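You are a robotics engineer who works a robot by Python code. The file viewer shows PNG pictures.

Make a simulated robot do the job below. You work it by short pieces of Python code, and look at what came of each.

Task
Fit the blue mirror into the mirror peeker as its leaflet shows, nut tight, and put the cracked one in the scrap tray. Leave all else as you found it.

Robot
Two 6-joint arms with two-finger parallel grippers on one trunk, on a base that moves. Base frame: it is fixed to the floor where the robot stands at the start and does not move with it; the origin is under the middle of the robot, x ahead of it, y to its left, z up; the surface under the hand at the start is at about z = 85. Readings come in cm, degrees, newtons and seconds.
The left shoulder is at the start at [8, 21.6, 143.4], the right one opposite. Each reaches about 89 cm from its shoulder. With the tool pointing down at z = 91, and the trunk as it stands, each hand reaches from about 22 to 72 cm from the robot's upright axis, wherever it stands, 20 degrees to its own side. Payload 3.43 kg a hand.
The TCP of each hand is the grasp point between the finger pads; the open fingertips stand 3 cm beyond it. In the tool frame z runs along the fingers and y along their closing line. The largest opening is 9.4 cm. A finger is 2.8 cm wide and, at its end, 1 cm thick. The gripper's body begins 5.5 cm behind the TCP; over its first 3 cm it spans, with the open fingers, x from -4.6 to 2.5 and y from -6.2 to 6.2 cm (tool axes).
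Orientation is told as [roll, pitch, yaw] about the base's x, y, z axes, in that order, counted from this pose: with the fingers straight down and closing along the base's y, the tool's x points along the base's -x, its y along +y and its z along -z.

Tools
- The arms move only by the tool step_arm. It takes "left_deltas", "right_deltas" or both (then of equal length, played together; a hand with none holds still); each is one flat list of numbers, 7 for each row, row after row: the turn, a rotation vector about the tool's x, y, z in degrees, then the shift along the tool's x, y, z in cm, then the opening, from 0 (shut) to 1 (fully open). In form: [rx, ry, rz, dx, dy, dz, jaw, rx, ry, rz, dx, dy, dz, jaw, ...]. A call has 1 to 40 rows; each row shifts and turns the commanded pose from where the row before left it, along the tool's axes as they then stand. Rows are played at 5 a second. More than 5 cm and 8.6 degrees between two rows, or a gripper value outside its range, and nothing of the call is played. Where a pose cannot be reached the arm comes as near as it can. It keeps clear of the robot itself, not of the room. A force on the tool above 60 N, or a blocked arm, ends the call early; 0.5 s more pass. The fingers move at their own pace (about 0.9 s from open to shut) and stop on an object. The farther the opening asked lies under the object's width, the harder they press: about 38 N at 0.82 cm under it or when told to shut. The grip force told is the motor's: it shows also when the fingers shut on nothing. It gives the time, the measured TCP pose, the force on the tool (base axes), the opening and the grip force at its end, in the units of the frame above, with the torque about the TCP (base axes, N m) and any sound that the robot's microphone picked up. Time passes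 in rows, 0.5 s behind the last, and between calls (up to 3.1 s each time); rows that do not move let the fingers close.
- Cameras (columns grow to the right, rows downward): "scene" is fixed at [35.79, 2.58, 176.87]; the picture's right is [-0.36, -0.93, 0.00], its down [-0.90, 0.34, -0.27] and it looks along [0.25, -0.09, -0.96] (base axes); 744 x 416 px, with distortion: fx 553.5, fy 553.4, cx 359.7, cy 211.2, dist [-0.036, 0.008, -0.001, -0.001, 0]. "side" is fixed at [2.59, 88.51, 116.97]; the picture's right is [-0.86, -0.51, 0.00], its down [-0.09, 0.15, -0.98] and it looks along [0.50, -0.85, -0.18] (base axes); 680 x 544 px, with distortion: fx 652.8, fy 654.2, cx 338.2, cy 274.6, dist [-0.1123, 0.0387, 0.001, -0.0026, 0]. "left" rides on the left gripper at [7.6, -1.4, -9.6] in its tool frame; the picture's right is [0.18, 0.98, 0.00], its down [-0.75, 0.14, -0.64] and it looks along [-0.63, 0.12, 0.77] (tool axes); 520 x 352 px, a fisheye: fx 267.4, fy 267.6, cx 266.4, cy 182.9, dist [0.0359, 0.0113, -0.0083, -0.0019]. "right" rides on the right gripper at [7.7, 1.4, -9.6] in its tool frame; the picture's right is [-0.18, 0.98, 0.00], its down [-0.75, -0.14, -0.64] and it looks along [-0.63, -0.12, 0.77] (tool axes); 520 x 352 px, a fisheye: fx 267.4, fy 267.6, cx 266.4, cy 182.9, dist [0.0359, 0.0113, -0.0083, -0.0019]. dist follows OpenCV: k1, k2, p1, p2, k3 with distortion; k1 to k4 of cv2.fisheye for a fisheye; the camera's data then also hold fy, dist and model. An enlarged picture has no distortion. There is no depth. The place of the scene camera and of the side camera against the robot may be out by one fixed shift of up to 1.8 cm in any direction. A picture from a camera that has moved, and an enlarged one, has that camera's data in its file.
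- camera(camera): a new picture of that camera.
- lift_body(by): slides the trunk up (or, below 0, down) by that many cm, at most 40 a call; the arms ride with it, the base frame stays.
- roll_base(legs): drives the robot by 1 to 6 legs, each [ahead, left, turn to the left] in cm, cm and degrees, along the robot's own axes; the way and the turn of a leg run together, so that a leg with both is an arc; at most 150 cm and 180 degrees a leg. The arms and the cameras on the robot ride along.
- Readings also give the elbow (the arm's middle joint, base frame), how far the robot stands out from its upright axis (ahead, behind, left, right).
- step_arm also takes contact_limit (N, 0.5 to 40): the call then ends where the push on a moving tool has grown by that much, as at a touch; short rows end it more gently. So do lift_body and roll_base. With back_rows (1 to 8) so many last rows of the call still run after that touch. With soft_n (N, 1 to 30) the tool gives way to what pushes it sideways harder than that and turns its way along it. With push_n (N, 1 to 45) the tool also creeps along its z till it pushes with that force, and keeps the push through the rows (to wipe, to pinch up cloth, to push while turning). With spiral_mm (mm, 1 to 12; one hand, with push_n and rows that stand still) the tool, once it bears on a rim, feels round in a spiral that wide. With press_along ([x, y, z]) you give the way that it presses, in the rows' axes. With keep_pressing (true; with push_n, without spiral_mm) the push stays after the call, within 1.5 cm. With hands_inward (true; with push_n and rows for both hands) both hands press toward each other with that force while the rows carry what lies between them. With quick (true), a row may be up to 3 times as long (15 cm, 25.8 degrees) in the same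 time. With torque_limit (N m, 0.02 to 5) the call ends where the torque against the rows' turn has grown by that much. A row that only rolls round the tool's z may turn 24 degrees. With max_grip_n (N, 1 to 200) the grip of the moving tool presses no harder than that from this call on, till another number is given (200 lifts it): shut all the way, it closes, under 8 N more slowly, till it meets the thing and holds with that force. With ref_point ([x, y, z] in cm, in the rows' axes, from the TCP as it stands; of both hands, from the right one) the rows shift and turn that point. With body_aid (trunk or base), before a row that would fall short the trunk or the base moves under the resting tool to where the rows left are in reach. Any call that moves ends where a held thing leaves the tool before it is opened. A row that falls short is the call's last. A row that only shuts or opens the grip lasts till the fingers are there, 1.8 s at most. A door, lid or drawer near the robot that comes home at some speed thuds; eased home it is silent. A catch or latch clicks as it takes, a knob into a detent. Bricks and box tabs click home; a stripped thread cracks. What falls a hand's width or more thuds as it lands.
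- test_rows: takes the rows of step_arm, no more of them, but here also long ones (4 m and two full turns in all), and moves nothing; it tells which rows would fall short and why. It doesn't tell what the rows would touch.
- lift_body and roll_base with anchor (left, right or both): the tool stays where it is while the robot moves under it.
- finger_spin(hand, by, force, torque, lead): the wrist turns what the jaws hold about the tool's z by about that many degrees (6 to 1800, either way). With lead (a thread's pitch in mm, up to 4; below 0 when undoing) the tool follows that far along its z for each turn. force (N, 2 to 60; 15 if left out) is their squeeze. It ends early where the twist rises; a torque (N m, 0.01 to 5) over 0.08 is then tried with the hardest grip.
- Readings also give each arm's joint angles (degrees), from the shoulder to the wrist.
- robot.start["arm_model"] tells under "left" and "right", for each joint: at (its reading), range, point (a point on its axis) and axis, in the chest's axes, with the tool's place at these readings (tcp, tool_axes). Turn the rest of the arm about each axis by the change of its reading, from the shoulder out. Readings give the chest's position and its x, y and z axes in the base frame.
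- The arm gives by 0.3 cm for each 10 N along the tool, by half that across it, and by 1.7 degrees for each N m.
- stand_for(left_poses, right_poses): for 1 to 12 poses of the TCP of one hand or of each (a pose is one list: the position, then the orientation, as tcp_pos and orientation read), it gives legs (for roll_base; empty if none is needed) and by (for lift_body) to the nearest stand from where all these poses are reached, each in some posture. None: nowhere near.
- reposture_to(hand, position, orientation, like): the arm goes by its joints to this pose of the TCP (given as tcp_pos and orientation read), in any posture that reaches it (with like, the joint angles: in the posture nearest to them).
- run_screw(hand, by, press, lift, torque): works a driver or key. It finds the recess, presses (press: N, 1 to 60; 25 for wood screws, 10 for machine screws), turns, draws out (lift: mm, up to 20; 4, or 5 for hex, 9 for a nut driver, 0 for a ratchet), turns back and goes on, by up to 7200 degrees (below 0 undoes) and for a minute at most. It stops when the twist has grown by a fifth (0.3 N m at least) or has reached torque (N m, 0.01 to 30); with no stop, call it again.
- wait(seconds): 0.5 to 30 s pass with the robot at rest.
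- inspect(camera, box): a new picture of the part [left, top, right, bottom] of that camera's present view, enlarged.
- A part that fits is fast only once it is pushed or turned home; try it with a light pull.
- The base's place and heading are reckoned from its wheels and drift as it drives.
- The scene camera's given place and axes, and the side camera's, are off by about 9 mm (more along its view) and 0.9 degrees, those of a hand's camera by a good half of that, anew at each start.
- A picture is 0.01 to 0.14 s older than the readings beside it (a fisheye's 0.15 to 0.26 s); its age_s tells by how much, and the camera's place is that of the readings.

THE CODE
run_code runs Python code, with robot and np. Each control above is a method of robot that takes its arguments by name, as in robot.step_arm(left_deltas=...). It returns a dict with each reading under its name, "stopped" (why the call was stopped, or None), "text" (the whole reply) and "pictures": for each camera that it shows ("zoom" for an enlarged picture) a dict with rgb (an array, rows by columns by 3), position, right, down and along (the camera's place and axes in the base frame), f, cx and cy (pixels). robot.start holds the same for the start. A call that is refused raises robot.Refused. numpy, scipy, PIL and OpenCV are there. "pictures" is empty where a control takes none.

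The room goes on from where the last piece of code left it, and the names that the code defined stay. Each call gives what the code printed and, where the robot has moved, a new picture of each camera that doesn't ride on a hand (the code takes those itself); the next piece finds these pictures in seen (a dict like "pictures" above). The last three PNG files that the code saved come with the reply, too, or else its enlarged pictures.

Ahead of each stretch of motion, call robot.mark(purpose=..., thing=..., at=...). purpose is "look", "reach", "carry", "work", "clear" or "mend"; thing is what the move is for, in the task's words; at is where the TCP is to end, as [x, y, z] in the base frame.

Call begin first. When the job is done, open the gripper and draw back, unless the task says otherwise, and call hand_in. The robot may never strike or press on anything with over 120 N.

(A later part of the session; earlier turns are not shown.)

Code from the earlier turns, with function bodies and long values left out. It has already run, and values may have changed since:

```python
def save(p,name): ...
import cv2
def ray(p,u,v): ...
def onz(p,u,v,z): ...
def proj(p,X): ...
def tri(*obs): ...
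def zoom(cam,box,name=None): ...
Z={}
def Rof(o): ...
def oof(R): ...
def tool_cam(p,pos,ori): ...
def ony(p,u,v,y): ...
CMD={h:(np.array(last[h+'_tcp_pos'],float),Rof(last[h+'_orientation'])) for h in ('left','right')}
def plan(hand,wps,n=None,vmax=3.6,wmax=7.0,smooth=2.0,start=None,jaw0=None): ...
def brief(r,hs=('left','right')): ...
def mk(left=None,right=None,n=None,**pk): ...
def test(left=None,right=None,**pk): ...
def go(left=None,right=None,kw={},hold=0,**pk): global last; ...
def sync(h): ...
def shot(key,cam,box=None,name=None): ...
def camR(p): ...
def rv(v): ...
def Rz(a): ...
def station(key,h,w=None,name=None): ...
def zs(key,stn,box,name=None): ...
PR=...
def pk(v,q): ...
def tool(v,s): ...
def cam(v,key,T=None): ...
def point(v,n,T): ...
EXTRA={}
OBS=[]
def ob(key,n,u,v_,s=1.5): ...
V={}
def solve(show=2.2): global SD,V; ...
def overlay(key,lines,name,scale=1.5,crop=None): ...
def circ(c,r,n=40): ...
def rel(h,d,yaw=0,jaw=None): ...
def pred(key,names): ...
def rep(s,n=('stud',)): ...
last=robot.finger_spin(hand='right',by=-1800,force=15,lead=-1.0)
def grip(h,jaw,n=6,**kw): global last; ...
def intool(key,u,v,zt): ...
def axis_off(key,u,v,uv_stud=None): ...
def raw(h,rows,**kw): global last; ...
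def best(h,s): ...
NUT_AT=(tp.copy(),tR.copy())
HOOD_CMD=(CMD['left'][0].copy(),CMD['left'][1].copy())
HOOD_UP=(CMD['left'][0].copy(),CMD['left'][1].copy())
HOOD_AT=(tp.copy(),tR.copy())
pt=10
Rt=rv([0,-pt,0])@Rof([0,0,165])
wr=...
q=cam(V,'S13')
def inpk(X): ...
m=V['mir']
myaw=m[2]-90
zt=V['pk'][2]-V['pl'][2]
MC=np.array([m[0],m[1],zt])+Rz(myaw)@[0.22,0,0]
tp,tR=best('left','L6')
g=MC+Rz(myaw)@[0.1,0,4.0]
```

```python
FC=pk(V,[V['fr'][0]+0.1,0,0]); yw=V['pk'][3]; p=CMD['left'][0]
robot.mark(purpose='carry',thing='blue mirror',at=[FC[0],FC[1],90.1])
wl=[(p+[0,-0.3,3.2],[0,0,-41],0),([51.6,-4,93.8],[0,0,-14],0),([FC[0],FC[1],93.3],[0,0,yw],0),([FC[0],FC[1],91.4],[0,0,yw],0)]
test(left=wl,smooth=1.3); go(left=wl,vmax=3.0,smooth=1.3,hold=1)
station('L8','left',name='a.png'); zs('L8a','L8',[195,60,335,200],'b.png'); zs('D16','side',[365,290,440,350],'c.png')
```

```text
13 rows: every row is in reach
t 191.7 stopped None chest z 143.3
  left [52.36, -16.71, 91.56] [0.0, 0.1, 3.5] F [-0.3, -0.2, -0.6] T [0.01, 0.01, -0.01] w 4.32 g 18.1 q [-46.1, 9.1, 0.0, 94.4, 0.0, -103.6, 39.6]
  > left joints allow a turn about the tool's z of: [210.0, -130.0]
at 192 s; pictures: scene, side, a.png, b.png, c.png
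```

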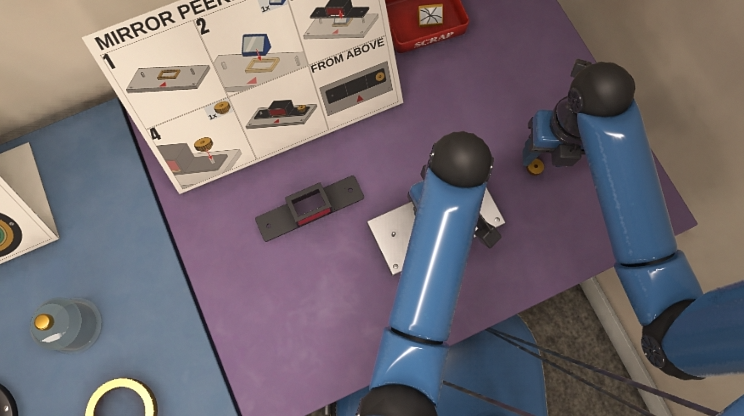

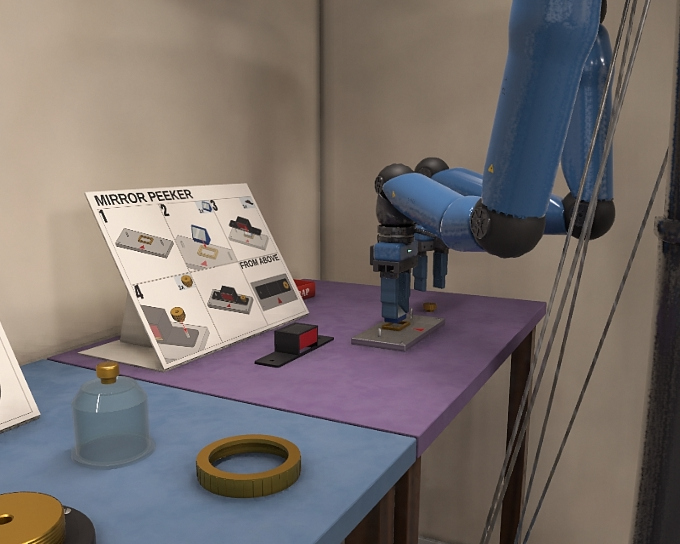

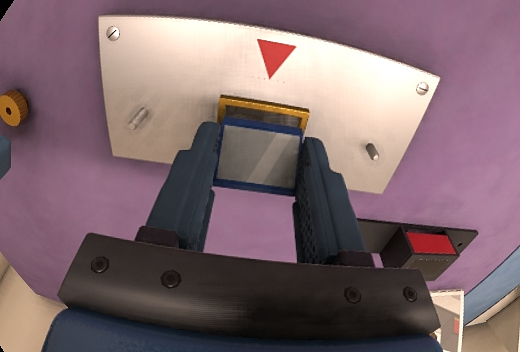

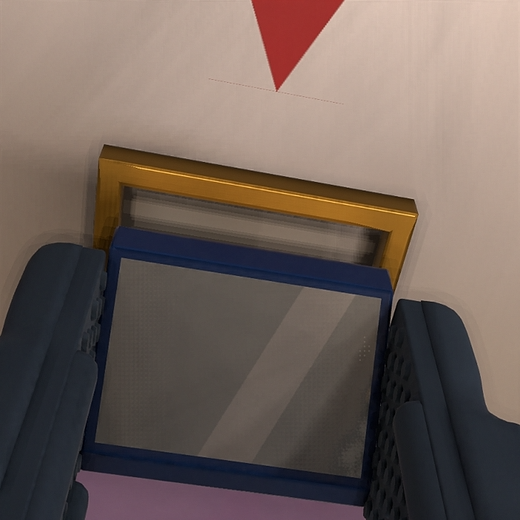

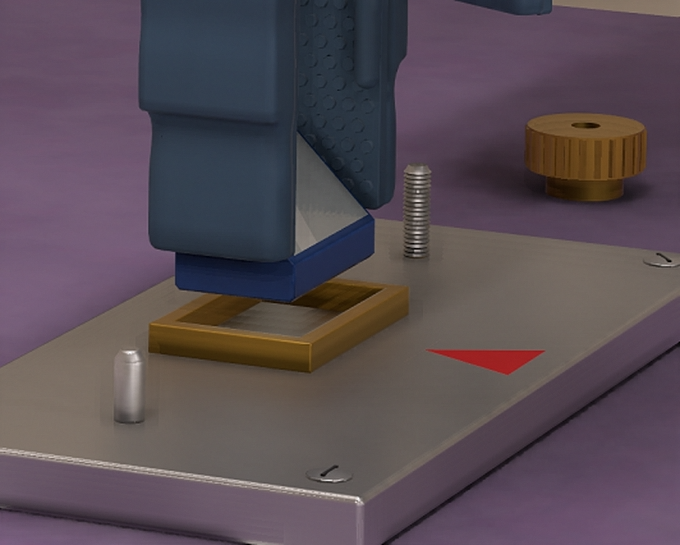

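```python
zs('L8b','L8',[80,10,220,165],'a.png'); zs('L8c','L8',[320,60,460,200],'b.png')
pred('L8b',[('scr',-1),('stud',)]); pred('L8c',[('scr',1),('pin',)])
PR['hm']=([0.8,0,1.4,0,0,0],[.5,.5,.5,.5,.5,1.5])
EXTRA['hg']=lambda v,n,T: pk(v,v['hm'][:3]+rv(v['hm'][3:])@[n[1]*v['gl'][1],n[2]*v['gl'][0],v['gl'][3] if n[1]>0 else v['gl'][2]])
for key,lst in {'L8a':[(('hg',-1,-1),122,258),(('hg',-1,1),381,298),(('hg',1,-1),94,443),(('hg',1,1),361,479),(('tri',0),277,92),(('fr',-1,-1,1),100,157,2),(('fr',-1,1,1),418,213,2),(('fr',-1,-1,0),104,145,2.5),(('fr',-1,1,0),415,199,2.5)],
 'D16':[(('hg',-1,-1),369,213)]}.items():
    for e in lst: ob(key,*e)
solve(); print(V['hm'].round(2),SD['hm'].round(2),V['old'].round(2),V['fr'].round(2))
```

```text
L8b ('scr', -1) [163.9 129.9]
L8b ('stud',) [267.4 421.4]
L8c ('scr', 1) [341.8 157.8]
L8c ('pin',) [164.6 380.6]
rms 0.5
[ 0.98  0.02  1.33  0.12 -0.01  0.24] [0.03 0.02 0.04 0.45 0.49 0.46] [ 0.78 -0.01 -0.04] [1.   0.01 1.74 2.63 0.58]
at 192 s; pictures: a.png, b.png
```

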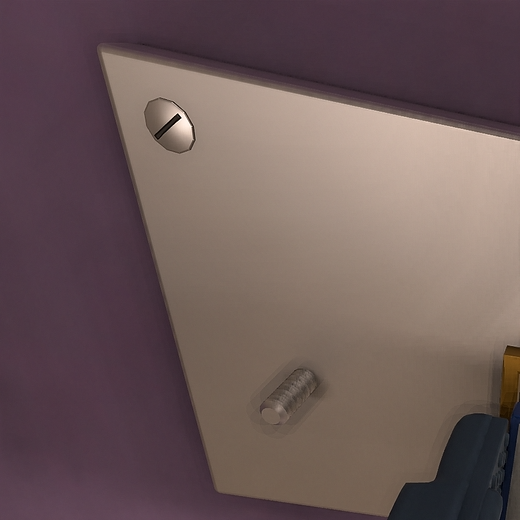

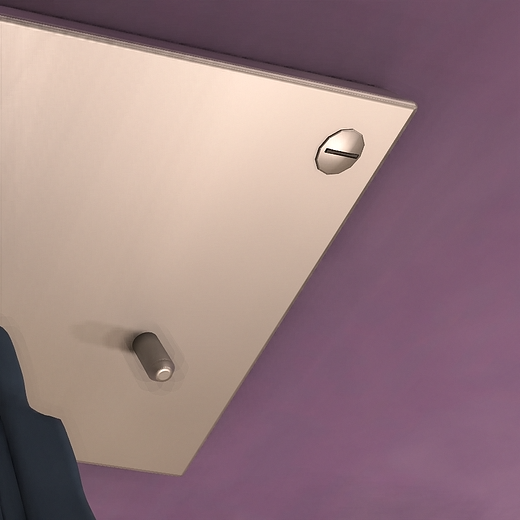

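```python
for key,lst in {'L8b':[(('scr',-1),170,125),(('stud',),270,415)],'L8c':[(('scr',1),340,151),(('pin',),163,375)]}.items():
    for e in lst: ob(key,*e)
solve(); print(V['hm'].round(2),SD['hm'].round(2),V['old'].round(2),V['fr'].round(2))
# cross-check in the side view: predicted body corners of the held mirror
hm=V['hm']; q=cam(V,'D16')
print(proj(q,[pk(V,hm[:3]+rv(hm[3:])@c) for c in ([1.52,2.2,0],[-1.08,2.2,0],[-1.08,-2.2,0])]).round(1))
print(proj(q,[pk(V,np.array([0.78,0,0.6])+c) for c in ([1.52,2.2,0],[-1.08,2.2,0],[-1.08,-2.2,0])]).round(1))
```

```text
rms 0.53
  out ('D16', ('hg', -1, -1), 369, 213, 1.5) [-3.5 -4.1]
[ 1.    0.02  1.37  0.31 -0.03  0.36] [0.03 0.02 0.03 0.45 0.49 0.45] [ 0.78 -0.01 -0.03] [1.   0.01 1.74 2.64 0.58]
[[169.9 281.8]
 [290.4 296.2]
 [371.7 250.8]]
[[179.4 320.5]
 [299.6 335.4]
 [381.8 287.8]]
at 192 s; pictures: none, as the robot has not moved
```

```python
zs('L8d','L8',[195,60,335,200],'a.png'); zs('D17','side',[375,303,420,339],'b.png'); zs('D16b','side',[365,290,440,350])
for a,b in (('L8a','L8d'),('D16','D16b')):
    A=cv2.cvtColor(Z[a]['rgb'],cv2.COLOR_RGB2GRAY).astype(np.float32);B=cv2.cvtColor(Z[b]['rgb'],cv2.COLOR_RGB2GRAY).astype(np.float32)
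    print(a,np.abs(A-B).mean(),np.abs(A-B).max(),Z[a]['age_s'],Z[b]['age_s'],Z[a]['f'],Z[a]['position'],Z[b]['position'])
def box3(c0,Rm,hm):
    pts=[[1.52,2.2,0],[-1.08,2.2,0],[-1.08,-2.2,0],[1.52,-2.2,0],[1.52,2.2,0]]
    return [pk(V,c0+Rm@np.array(c)) for c in pts]
inner=[pk(V,[1+a*1.38,b*2.28,0.59]) for a,b in ((1,1),(-1,1),(-1,-1),(1,-1),(1,1))]
outer=[pk(V,[1+a*1.74,b*2.64,0.59]) for a,b in ((1,1),(-1,1),(-1,-1),(1,-1),(1,1))]
overlay('L8d',[(inner,(0,255,0)),(outer,(0,255,0)),(box3(hm[:3],rv(hm[3:]),hm),(255,0,0))],'a.png',2.2,(60,110,450,350))
overlay('D17',[(inner,(0,255,0)),(outer,(0,255,0)),(box3(hm[:3],rv(hm[3:]),hm),(255,0,0))],'c.png',1.5)
```

```text
L8a 3.6893344 11.0 0.239 0.239 910.1 [ 44.96 -18.49 101.15] [ 44.96 -18.49 101.15]
D16 0.76898813 5.0 0.049 0.049 5876.6 [  2.59  88.51 116.97] [  2.59  88.51 116.97]
at 192 s; pictures: b.png, a.png, c.png
```

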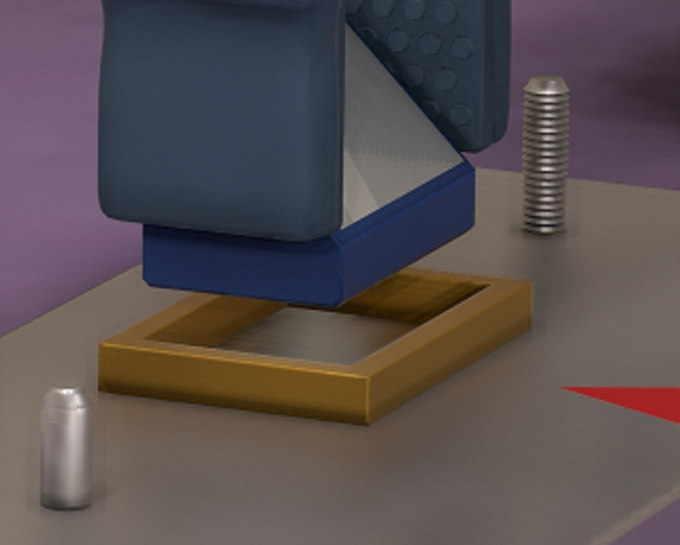

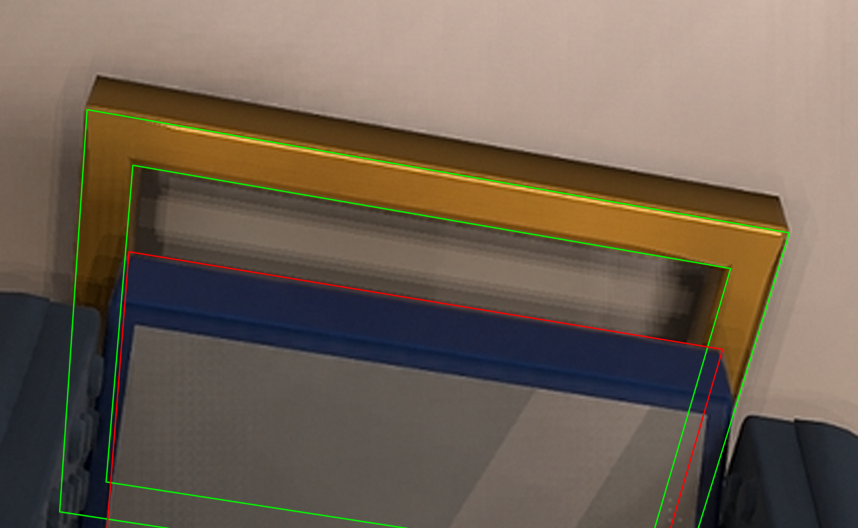

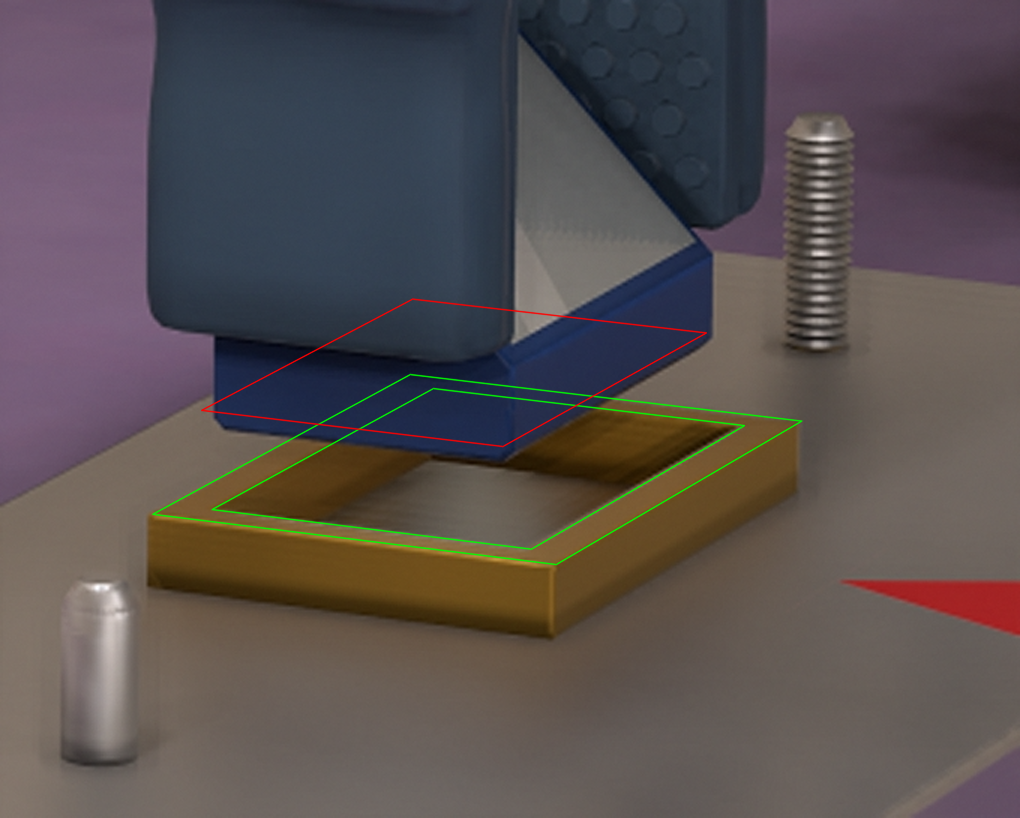

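```python
last=robot.wait(seconds=0.5); brief(last,['left'])
station('L9','left'); zs('L9a','L9',[195,60,335,200],'a.png'); zs('D18','side',[375,303,420,339],'b.png')
def shift(a,b,box):
    x0,y0,x1,y1=box
    A=cv2.cvtColor(Z[a]['rgb'],cv2.COLOR_RGB2GRAY).astype(np.float32);B=cv2.cvtColor(Z[b]['rgb'],cv2.COLOR_RGB2GRAY).astype(np.float32)
    m=25; X0,Y0=max(x0-m,0),max(y0-m,0)
    r=cv2.matchTemplate(B[Y0:y1+m,X0:x1+m],A[y0:y1,x0:x1],cv2.TM_CCOEFF_NORMED); _,mx,_,(i,j)=cv2.minMaxLoc(r)
    def sub(a,b,c): return 0.5*(a-c)/(a-2*b+c)
    try: di,dj=sub(*r[j,i-1:i+2]),sub(*r[j-1:j+2,i])
    except Exception: di=dj=0
    return np.array([X0+i+di-x0,Y0+j+dj-y0]).round(1),round(mx,2)
print(shift('L8a','L9a',(245,40,320,105)),shift('L8a','L9a',(85,135,135,195)),shift('L8a','L9a',(380,185,430,240)))
print(shift('D17','D18',(90,190,170,270)))
```

```text
t 192.2 stopped None chest z 143.3
  left [52.36, -16.71, 91.59] [-0.1, 0.1, 3.2] F [-0.3, -0.1, -0.1] T [0.0, 0.0, 0.03] w 4.32 g 17.5 q [-46.1, 9.1, 0.0, 94.4, 0.0, -103.6, 39.5]
(array([1.1, 5.9], dtype=float32), 1.0) (array([-1.6,  6.6], dtype=float32), 0.98) (array([3.2, 7.1], dtype=float32), 0.98)
(array([ 0.3, -2. ], dtype=float32), 1.0)
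at 192 s; pictures: scene, side, a.png, b.png
```

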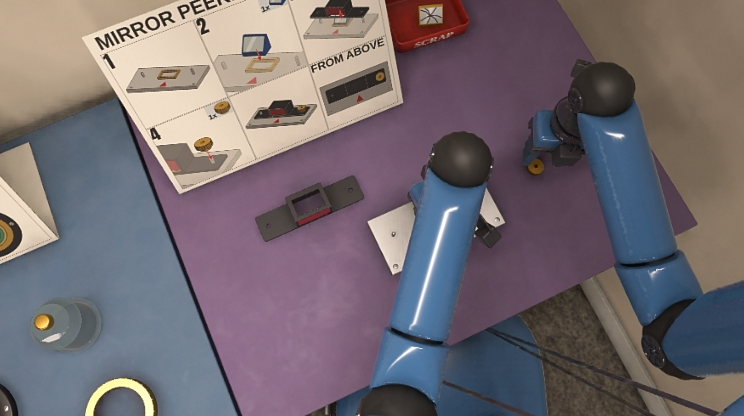

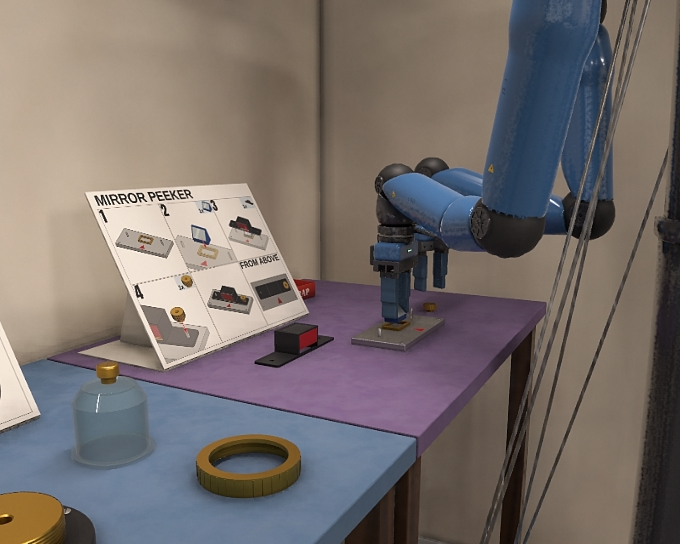

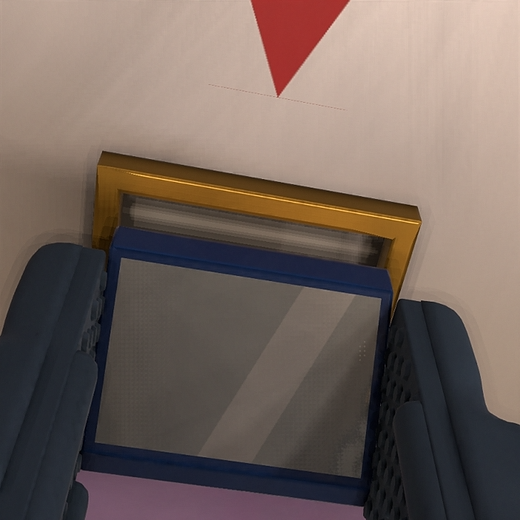

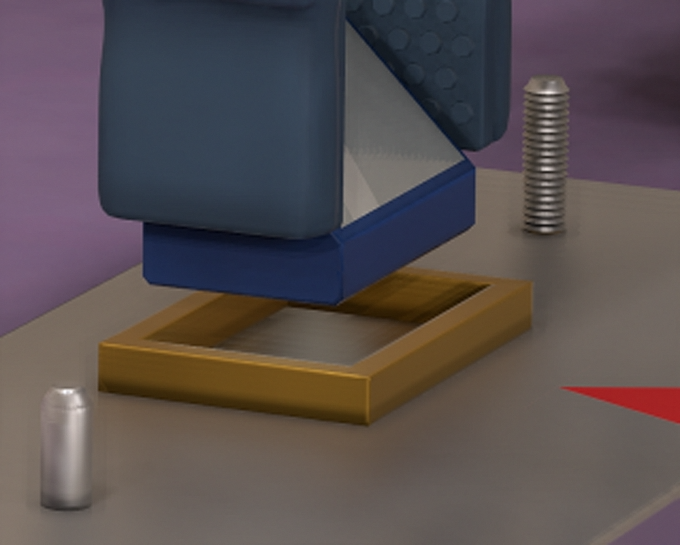

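```python
OBS[:]=[o for o in OBS if o[1][0]!='hg']
for s in ('R1','R2','L1','L2','R10','L6','L8'): PR['t_'+s]=([0]*6,[.12,.12,.3,.12,.12,.15])
for key,lst in {'L9a':[(('hg',-1,-1),122,258),(('hg',-1,1),381,298),(('hg',1,-1),94,443),(('hg',1,1),361,479),(('tri',0),278,98),(('fr',-1,-1,1),98.4,163.6,2),(('fr',-1,1,1),421.2,220,2),(('fr',-1,-1,0),102.4,151.6,2.5),(('fr',-1,1,0),418.2,206,2.5)],
 'D18':[(('hg',-1,-1),465,160)]}.items():
    for e in lst: ob(key,*e)
solve(); hm=V['hm']; print(hm.round(2),SD['hm'].round(2),V['old'].round(2),V['fr'].round(2),V['pk'].round(2),V['c_left'].round(2),V['c_right'].round(2))
for s in ('R1','R2','L1','L2','R10','L6','L8','L9'): print(s,V['t_'+s].round(2))
```

```text
rms 0.46
[ 0.94 -0.01  1.26  0.16 -0.02  0.38] [0.03 0.02 0.03 0.45 0.49 0.45] [ 0.78 -0.01 -0.05] [1.   0.01 1.74 2.65 0.58] [ 51.27 -16.73  86.25   3.24] [0.28 0.43 0.26 0.14 0.2  0.42] [-0.63 -0.46  0.36  0.51 -0.26 -0.12]
R1 [-0.03 -0.07  0.05 -0.01  0.03  0.06]
R2 [-0.    0.   -0.01 -0.01 -0.02 -0.04]
L1 [-0.04  0.01  0.02  0.01 -0.03  0.01]
L2 [ 0.01  0.04  0.2   0.03  0.03 -0.05]
R10 [-0.06  0.    0.06  0.02 -0.01  0.01]
L6 [ 0.06  0.06 -0.    0.03 -0.02 -0.02]
L8 [ 0.04  0.01  0.24 -0.03  0.01 -0.  ]
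L9 [ 0.03 -0.01 -0.06 -0.   -0.01 -0.  ]
at 192 s; pictures: none, as the robot has not moved
```

```python
robot.mark(purpose='carry',thing='blue mirror',at=[52.25,-16.7,90.2])
go(left=[rel('left',[-0.14,0.01,-0.35],yaw=-0.1),rel('left',[-0.14,0.01,-1.6],yaw=-0.1)],vmax=0.2,smooth=0.05,kw=dict(contact_limit=4))
station('L10','left'); zs('L10a','L10',[195,60,335,200],'a.png'); zs('D19','side',[375,303,420,339],'b.png')
print(shift('D18','D19',(90,190,140,225)))
```

```text
t 194.7 stopped stopped in row 10 (left hand): the force on the tool changed by as much as was asked; the commanded pose now lies on the row's line, as far along as the tool got chest z 143.3
  left [52.36, -16.59, 90.12] [0.0, 0.1, 3.2] F [-0.2, 0.6, 0.3] T [-0.02, -0.02, -0.01] w 4.32 g 17.9 q [-46.2, 8.8, 0.0, 92.5, 0.0, -101.5, 39.7]
  > left joints allow a turn about the tool's z of: [210.0, -130.0]
  > stopped in row 10 (left hand): the force on the tool changed by as much as was asked; the commanded pose now lies on the row's line, as far along as the tool got
(array([3.7, 5.5], dtype=float32), 0.61)
at 195 s; pictures: scene, side, a.png, b.png
```

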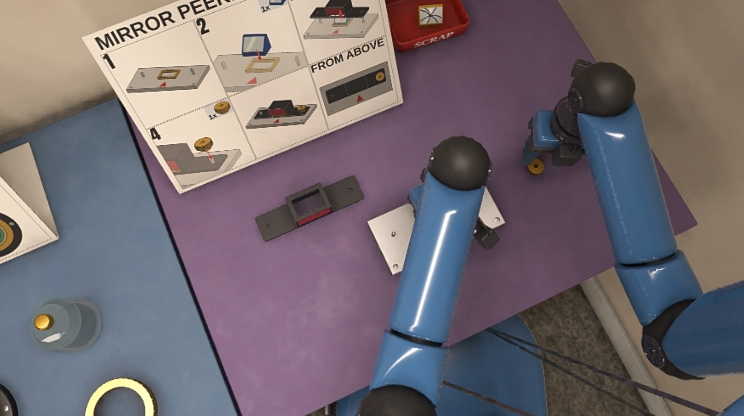

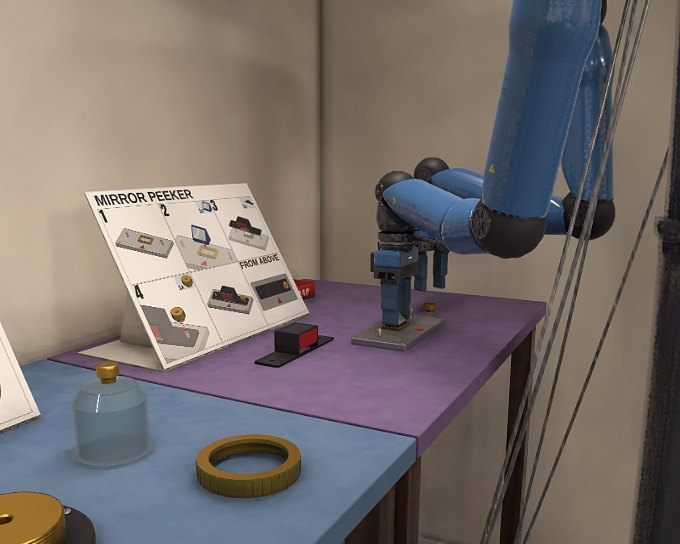

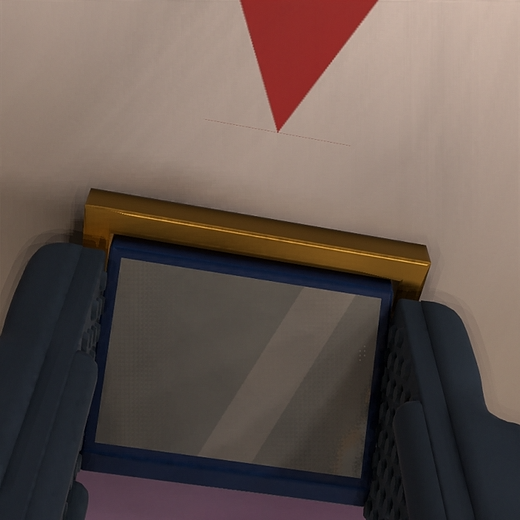

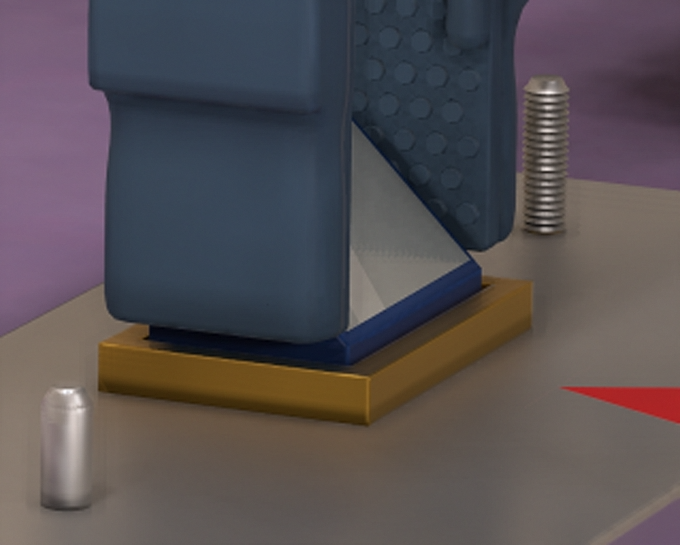

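```python
pred('D19',[('og',-1,-1)])
tp,tR=best('left','L10'); CMD['left']=(tp.copy(),tR.copy()); print(tp,oof(tR))
robot.mark(purpose='work',thing='blue mirror',at=[52.3,-16.65,90.1])
go(left=[rel('left',[0,0,-0.35])],vmax=0.12,kw=dict(contact_limit=7))
zs('D20','side',[375,303,420,339],'b.png'); print(shift('D19','D20',(440,235,490,285)))
```

```text
D19 ('og', -1, -1) [475.4 260.8]
[ 52.37181511 -16.64815079  90.24922847] [0.09515628 0.07392039 3.26437453]
t 196.5 stopped stopped in row 5 (left hand): the force on the tool changed by as much as was asked; the commanded pose now lies on the row's line, as far along as the tool got chest z 143.3
  left [52.35, -16.6, 90.12] [0.0, 0.1, 3.2] F [0.5, -1.0, 1.5] T [0.0, -0.01, 0.03] w 4.32 g 18.0 q [-46.2, 8.8, 0.0, 92.5, 0.0, -101.4, 39.7]
  > left joints allow a turn about the tool's z of: [210.0, -130.0]
  > stopped in row 5 (left hand): the force on the tool changed by as much as was asked; the commanded pose now lies on the row's line, as far along as the tool got
(array([0.7, 0.1], dtype=float32), 0.99)
at 196 s; pictures: scene, side, b.png
```

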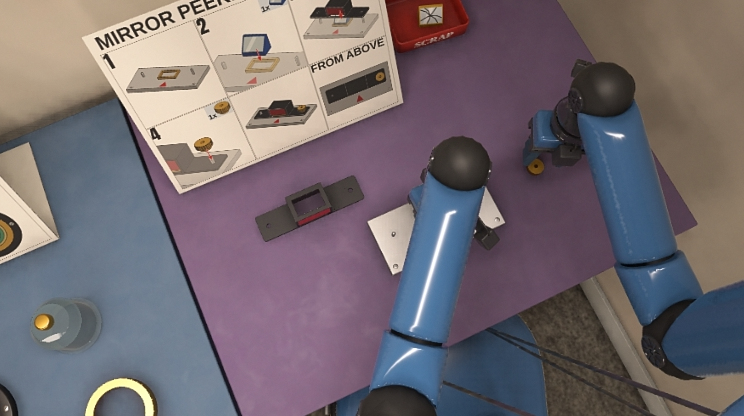

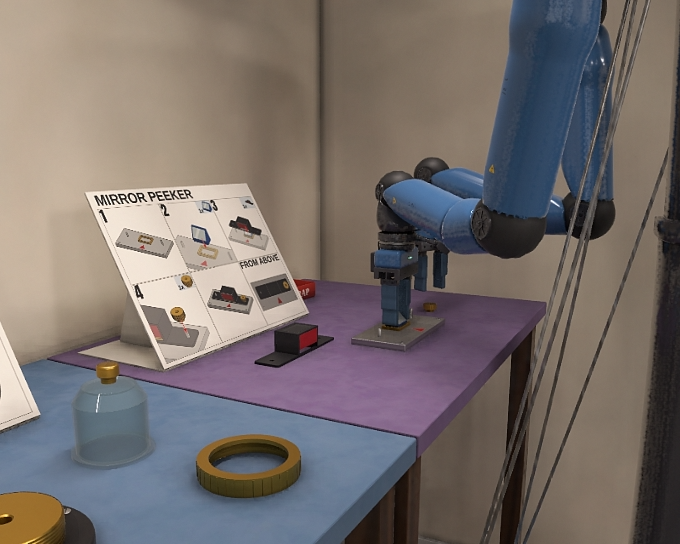

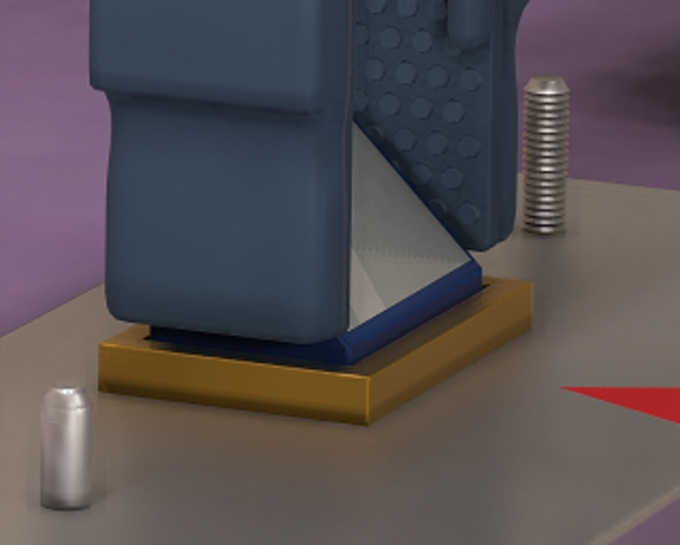

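```python
CMD['left']=(tp.copy(),tR.copy())
robot.mark(purpose='clear',thing='blue mirror',at=[52.4,-16.6,93.6])
grip('left',0.64,n=1)
robot.mark(purpose='reach',thing='hood of the mirror peeker',at=HOOD_AT[0].round(2).tolist())
Rh=Rof([0,0,3.15])
wl=[(tp+[0,0,3.8],None,0.68),([57,-7,94.4],Rh,0.84),(HOOD_AT[0]+[0,0,4.3],Rh,0.84),(HOOD_AT[0],Rh,0.82)]
test(left=wl,smooth=1.2); go(left=wl,vmax=2.8,smooth=1.2,hold=3)
station('L11','left',name='a.png'); zs('L11a','L11',[180,50,350,220],'b.png'); zs('S14','scene',[400,190,470,240],'c.png')
print(shift('L4a','L11a',(85,160,150,260)),shift('L4a','L11a',(380,200,440,310)))
```

```text
t 197.4 stopped None chest z 143.3
  left [52.37, -16.59, 90.08] [0.0, 0.1, 3.2] F [-1.0, -0.3, -0.7] T [0.03, 0.0, -0.02] w 6.01 g 0.1 q [-46.2, 8.8, 0.0, 92.5, 0.0, -101.4, 39.7]
  > left joints allow a turn about the tool's z of: [210.0, -130.0]
12 rows: every row is in reach
t 200.9 stopped None chest z 143.3
  left [61.51, 1.96, 89.61] [-0.2, 0.2, 3.2] F [-0.7, -0.7, -0.3] T [-0.02, -0.01, 0.03] w 7.72 g 0.1 q [-17.3, 11.3, 0.0, 88.0, 0.1, -99.4, 10.7]
  > left joints allow a turn about the tool's z of: [180.0, -160.0]
(array([-4.1,  0.7], dtype=float32), 0.94) (array([-2.1,  1. ], dtype=float32), 0.93)
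at 201 s; pictures: scene, side, a.png, b.png, c.png
```

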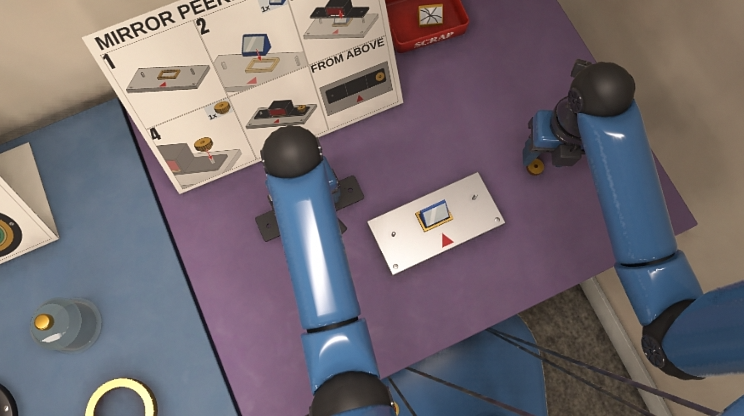

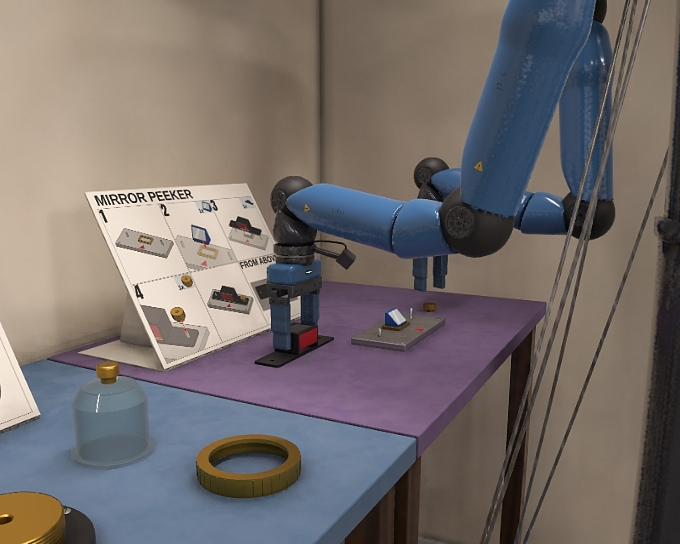

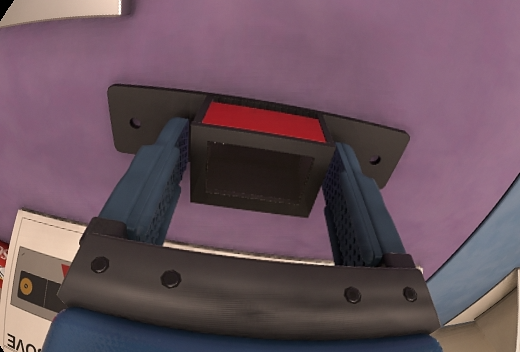

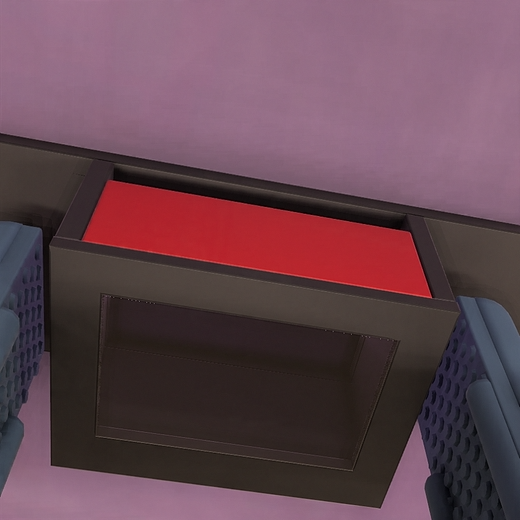

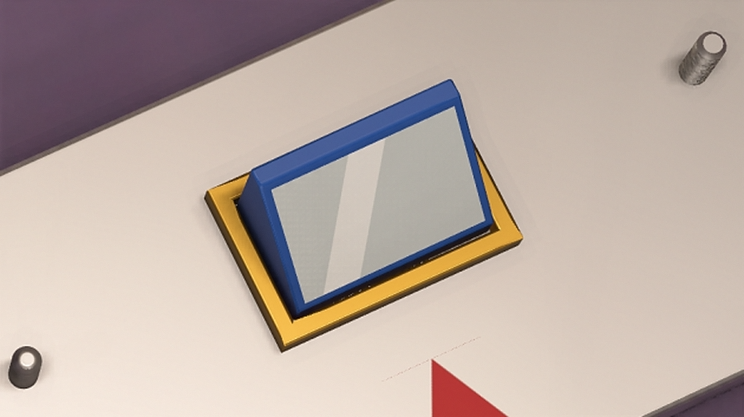

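```python
robot.mark(purpose='work',thing='hood of the mirror peeker',at=HOOD_AT[0].round(2).tolist())
grip('left',0.0,n=6,max_grip_n=20)
print(HOOD_CMD[0],HOOD_UP[0],tool(dict(V,t_L3=np.zeros(6)),'L3')[0],tool(dict(V,t_L4=np.zeros(6)),'L4')[0])
p=CMD['left'][0]; H=np.array([52.32,-16.68,93.25])
robot.mark(purpose='carry',thing='hood of the mirror peeker',at=[52.32,-16.68,90.8])
wl=[(p+[0,0,4.6],None,0),([58.5,-8,95.6],None,0),([H[0],H[1],95.6],None,0),(H,None,0)]
test(left=wl,smooth=0.8); go(left=wl,vmax=2.4,smooth=0.8,hold=3)
station('L12','left',name='a.png'); zs('L12a','L12',[180,50,350,220]); zs('L12b','L12',[80,15,220,170],'b.png'); zs('L12c','L12',[320,65,460,205]); zs('D21','side',[355,285,440,353],'c.png')
print(shift('L4a','L12a',(85,160,150,260)),shift('L4a','L12a',(380,200,440,310)))
```

```text
t 203.1 stopped None chest z 143.3
  left [61.59, 1.91, 89.42] [0.1, 0.0, 3.3] F [0.0, 0.8, 1.4] T [0.01, 0.01, 0.0] w 6.36 g 19.0 q [-17.5, 11.1, 0.0, 88.1, 0.0, -99.1, 10.9]
  > left joints allow a turn about the tool's z of: [180.0, -160.0]
[ 52.30502231 -16.67122986  90.8       ] [ 52.30502231 -16.72122986  95.5       ] [ 52.39001914 -16.60410973  90.82589131] [ 52.4111308  -16.66527357  95.50738099]
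11 rows: every row is in reach
t 207.3 stopped None chest z 143.3
  left [52.27, -16.8, 93.17] [0.0, -0.1, 3.3] F [0.1, -0.2, -1.1] T [-0.06, -0.01, -0.04] w 6.36 g 18.1 q [-46.3, 9.1, 0.0, 97.3, 0.0, -106.3, 39.7]
  > left joints allow a turn about the tool's z of: [210.0, -130.0]
(array([-1.3,  1.6], dtype=float32), 0.96) (array([1.9, 2.2], dtype=float32), 0.9)
at 207 s; pictures: scene, side, a.png, b.png, c.png
```

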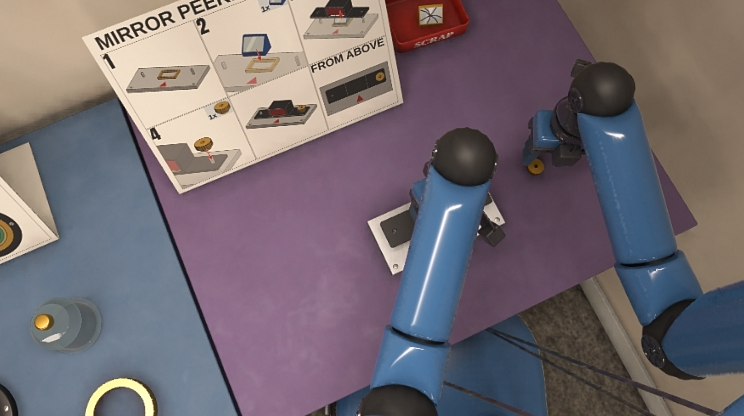

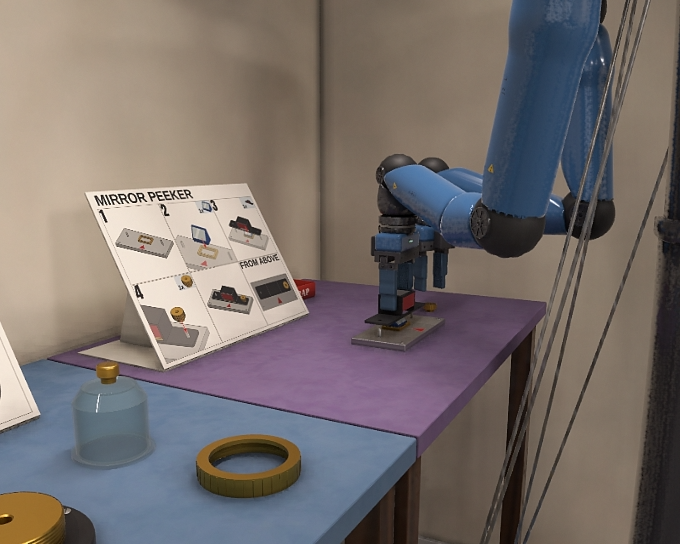

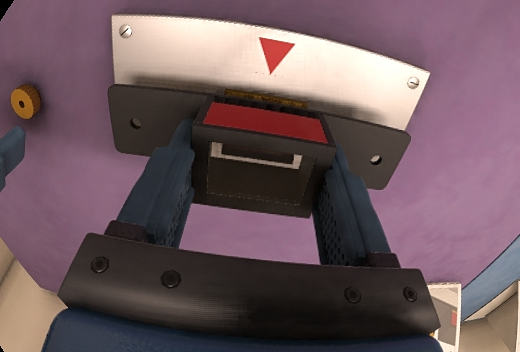

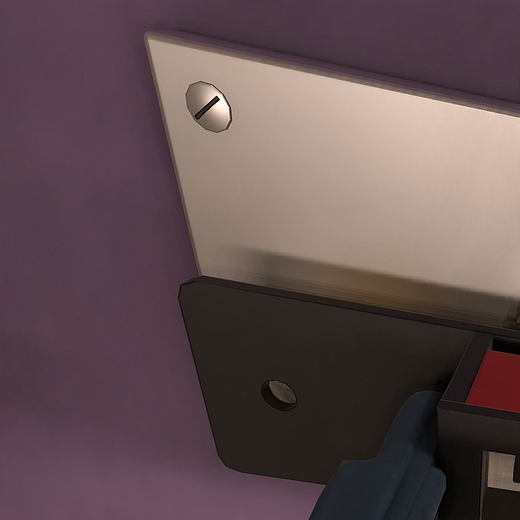

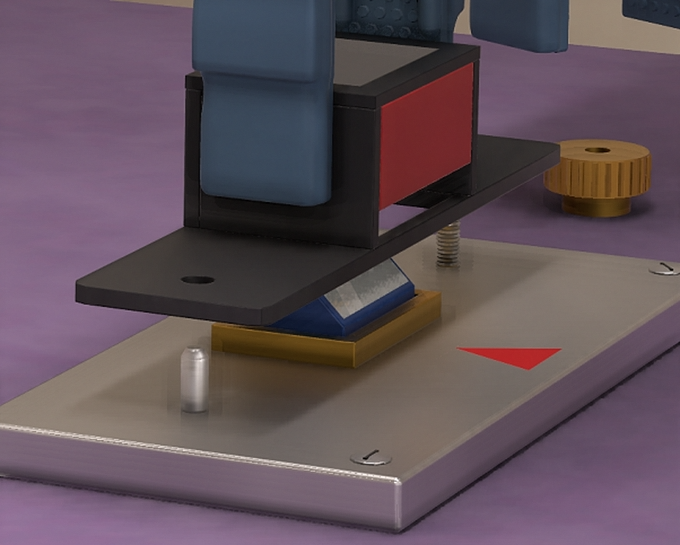

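```python
save(Z['L12a'],'a.png'); save(Z['L12c'],'b.png'); zs('L12d','L12',[215,10,335,130],'c.png')
pred('L12b',[('scr',-1)]); pred('L12c',[('scr',1)]); pred('L12d',[('tri',0),('tri',1),('tri',-1)])
```

```text
L12b ('scr', -1) [208.5 108.1]
L12c ('scr', 1) [310. 119.]
L12d ('tri', 0) [239.7 311.3]
L12d ('tri', 1) [336.4 179.1]
L12d ('tri', -1) [196.2 149.9]
at 207 s; pictures: a.png, b.png, c.png
```

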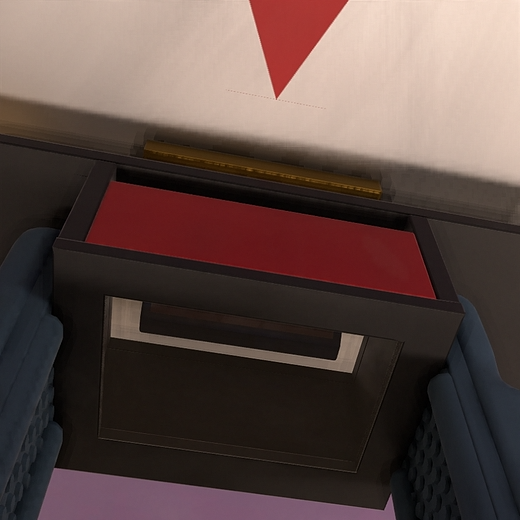

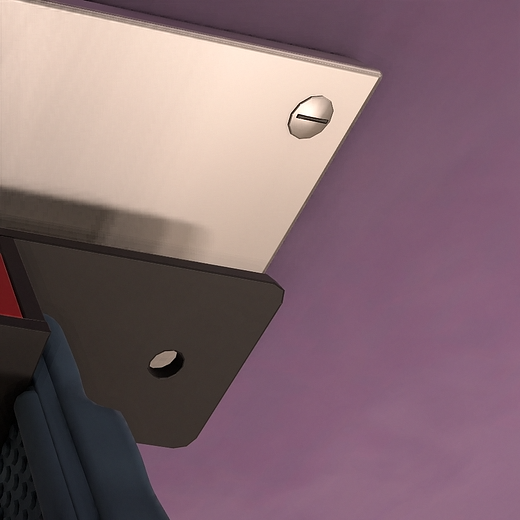

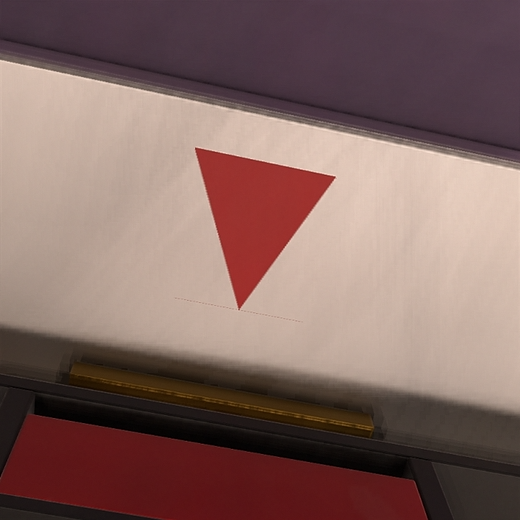

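```python
PR['hh']=([0,0,2.4,0,0,0],[.5,.5,.5,.7,.7,1.5]); PR['hole']=([7.53,0.4],[.06,.03])
def hh(v,c): return pk(v,np.array([v['stud'][0],0,0])+v['hh'][:3]+rv(v['hh'][3:])@np.array(c))
EXTRA['hho']=lambda v,n,T: hh(v,[0,n[1]*v['hole'][0],v['hole'][1]])
EXTRA['hht']=lambda v,n,T: hh(v,[n[1]*v['hood'][0],n[2]*v['hood'][1],v['hood'][2]])
for key,lst in {'L12b':[(('scr',-1),209,107),(('pl',-1,-1),146,36,2.5),(('hho',-1),279,395)],'L12c':[(('scr',1),311,117),(('pl',-1,1),382,74,2.5),(('hho',1),166,364)],
 'L12d':[(('tri',0),239,310),(('tri',1),336,177),(('tri',-1),195,148)],'L12a':[(('tri',0),277,100),(('hht',-1,1),464,313,2),(('hht',-1,-1),54,246,3),(('hht',1,1),387,510,2)],
 'D21':[(('hho',1),197,280),(('hht',1,1),185,75,2),(('hht',-1,1),377,95,2),(('hht',-1,-1),478,45,2),(('pin',),194,348),(('tri',0),456,349)]}.items():
    for e in lst: ob(key,*e)
solve(); print(V['hh'].round(2),SD['hh'].round(2),V['hole'].round(2))
for s in (-1,1): print(inpk(hh(V,[0,s*V['hole'][0],0]))-[V['stud'][0],s*V['stud'][1],0])
```

```text
rms 0.46
[-0.01 -0.07  2.5  -0.04 -0.34 -0.01] [0.03 0.02 0.03 0.22 0.34 0.18] [7.53 0.39]
[-0.01317114 -0.08687275  2.5       ]
[-0.01317114 -0.06312725  2.49      ]
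at 207 s; pictures: none, as the robot has not moved
```

```python
robot.mark(purpose='carry',thing='hood of the mirror peeker',at=[52.32,-16.62,90.75])
go(left=[rel('left',[0.0,0.075,-0.3]),rel('left',[0.0,0.075,-2.85])],vmax=0.25,smooth=0.05,kw=dict(contact_limit=6))
station('L13','left',name='a.png'); zs('L13b','L13',[80,15,220,170],'b.png'); zs('D22','side',[340,260,453,360],'c.png')
print(shift('D1','D22',(150,385,300,445)))
```

```text
t 211.0 stopped stopped in row 16 (left hand): the force on the tool changed by as much as was asked; the commanded pose now lies on the row's line, as far along as the tool got chest z 143.3
  left [52.22, -16.61, 90.71] [0.0, 0.0, 3.3] F [0.7, 0.3, 0.8] T [0.06, 0.07, -0.04] w 6.36 g 18.3 q [-46.3, 8.6, 0.0, 93.6, 0.0, -102.1, 39.6]
  > left joints allow a turn about the tool's z of: [210.0, -130.0]
  > stopped in row 16 (left hand): the force on the tool changed by as much as was asked; the commanded pose now lies on the row's line, as far along as the tool got
(array([0.3, 0. ], dtype=float32), 0.98)
at 211 s; pictures: scene, side, a.png, b.png, c.png
```

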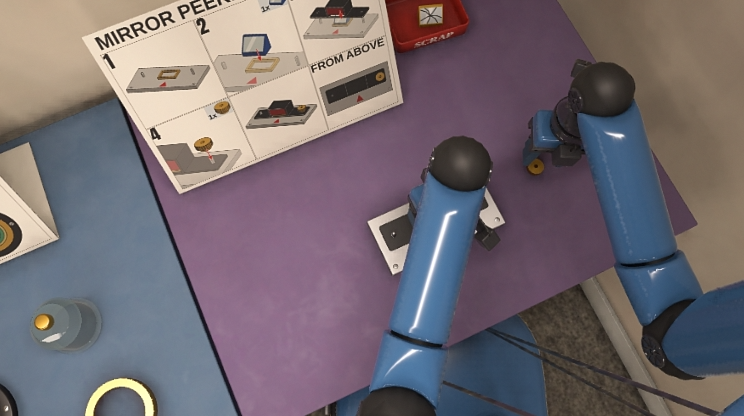

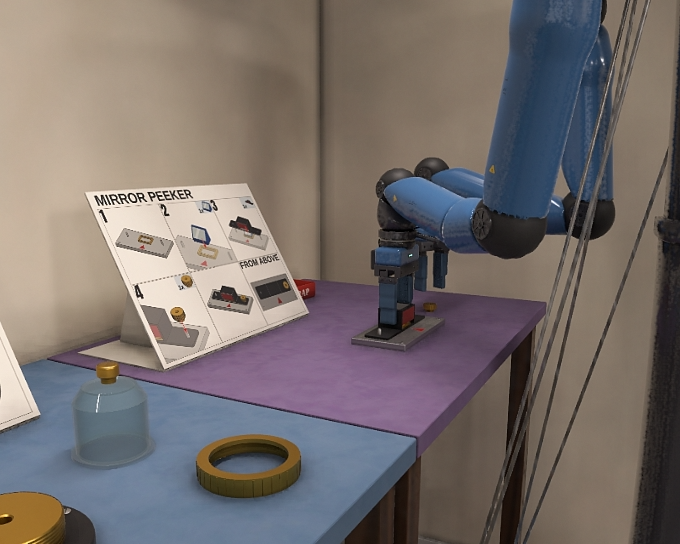

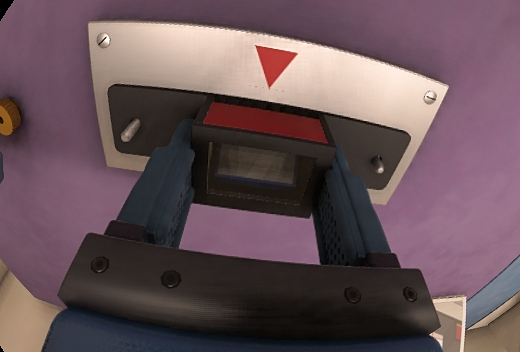

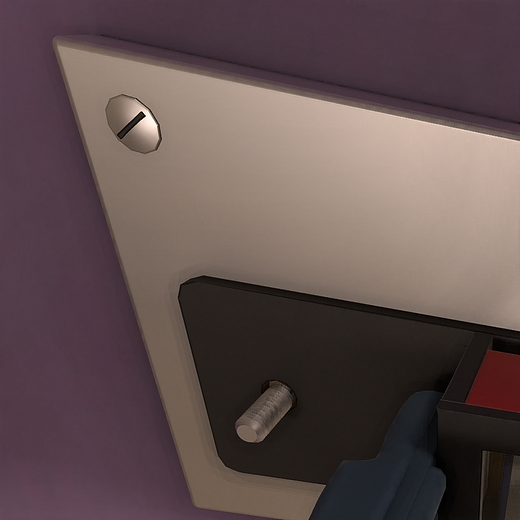

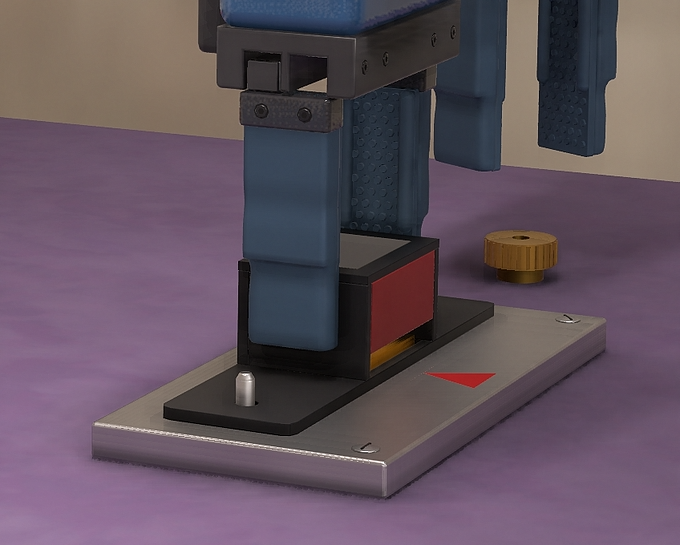

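```python
tp,tR=best('left','L13'); CMD['left']=(tp.copy(),tR.copy())
robot.mark(purpose='clear',thing='hood of the mirror peeker',at=[54,8,96.5])
grip('left',0.84,n=1)
wl=[(tp+[0,0,4.6],None,0.86),([53,-5,96.2],None,1.0),([54,8,96.5],None,1.0)]
test(left=wl,smooth=1.0); go(left=wl,vmax=3.2,smooth=1.0)
station('R13','right'); tp,tR=best('right','R13'); print(tp,oof(tR),CMD['right'][0]); 
zs('R13a','R13',[215,45,335,165],'a.png')
q=cam(V,'R13a'); NT=NUT_AT[0]+NUT_AT[1]@intool('R9a',256,327,1.85); print(NT,proj(q,NT))
```

```text
t 211.7 stopped None chest z 143.3
  left [52.24, -16.61, 90.68] [0.0, 0.0, 3.3] F [0.9, -0.3, -0.5] T [-0.02, 0.0, -0.03] w 7.86 g 0.0 q [-46.3, 8.6, 0.0, 93.6, 0.0, -102.0, 39.6]
  > left joints allow a turn about the tool's z of: [210.0, -130.0]
12 rows: every row is in reach
t 214.8 stopped None chest z 143.3
  left [53.95, 8.03, 96.52] [0.1, 0.0, 3.2] F [-0.4, -0.2, -0.3] T [-0.02, 0.01, -0.03] w 9.36 g 0.0 q [-9.2, 0.9, 0.0, 113.7, 0.0, -114.5, 2.6]
  > left joints allow a turn about the tool's z of: [170.0, -170.0]
[ 54.16307878 -36.51309793  92.64853663] [8.73980678e-02 9.13811858e-02 1.55716529e+02] [ 54.04270671 -36.39922955  92.72158515]
[ 54.00039693 -36.38977531  86.67159307] [[248.66056581 320.61530098]]
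at 215 s; pictures: scene, side, a.png
```

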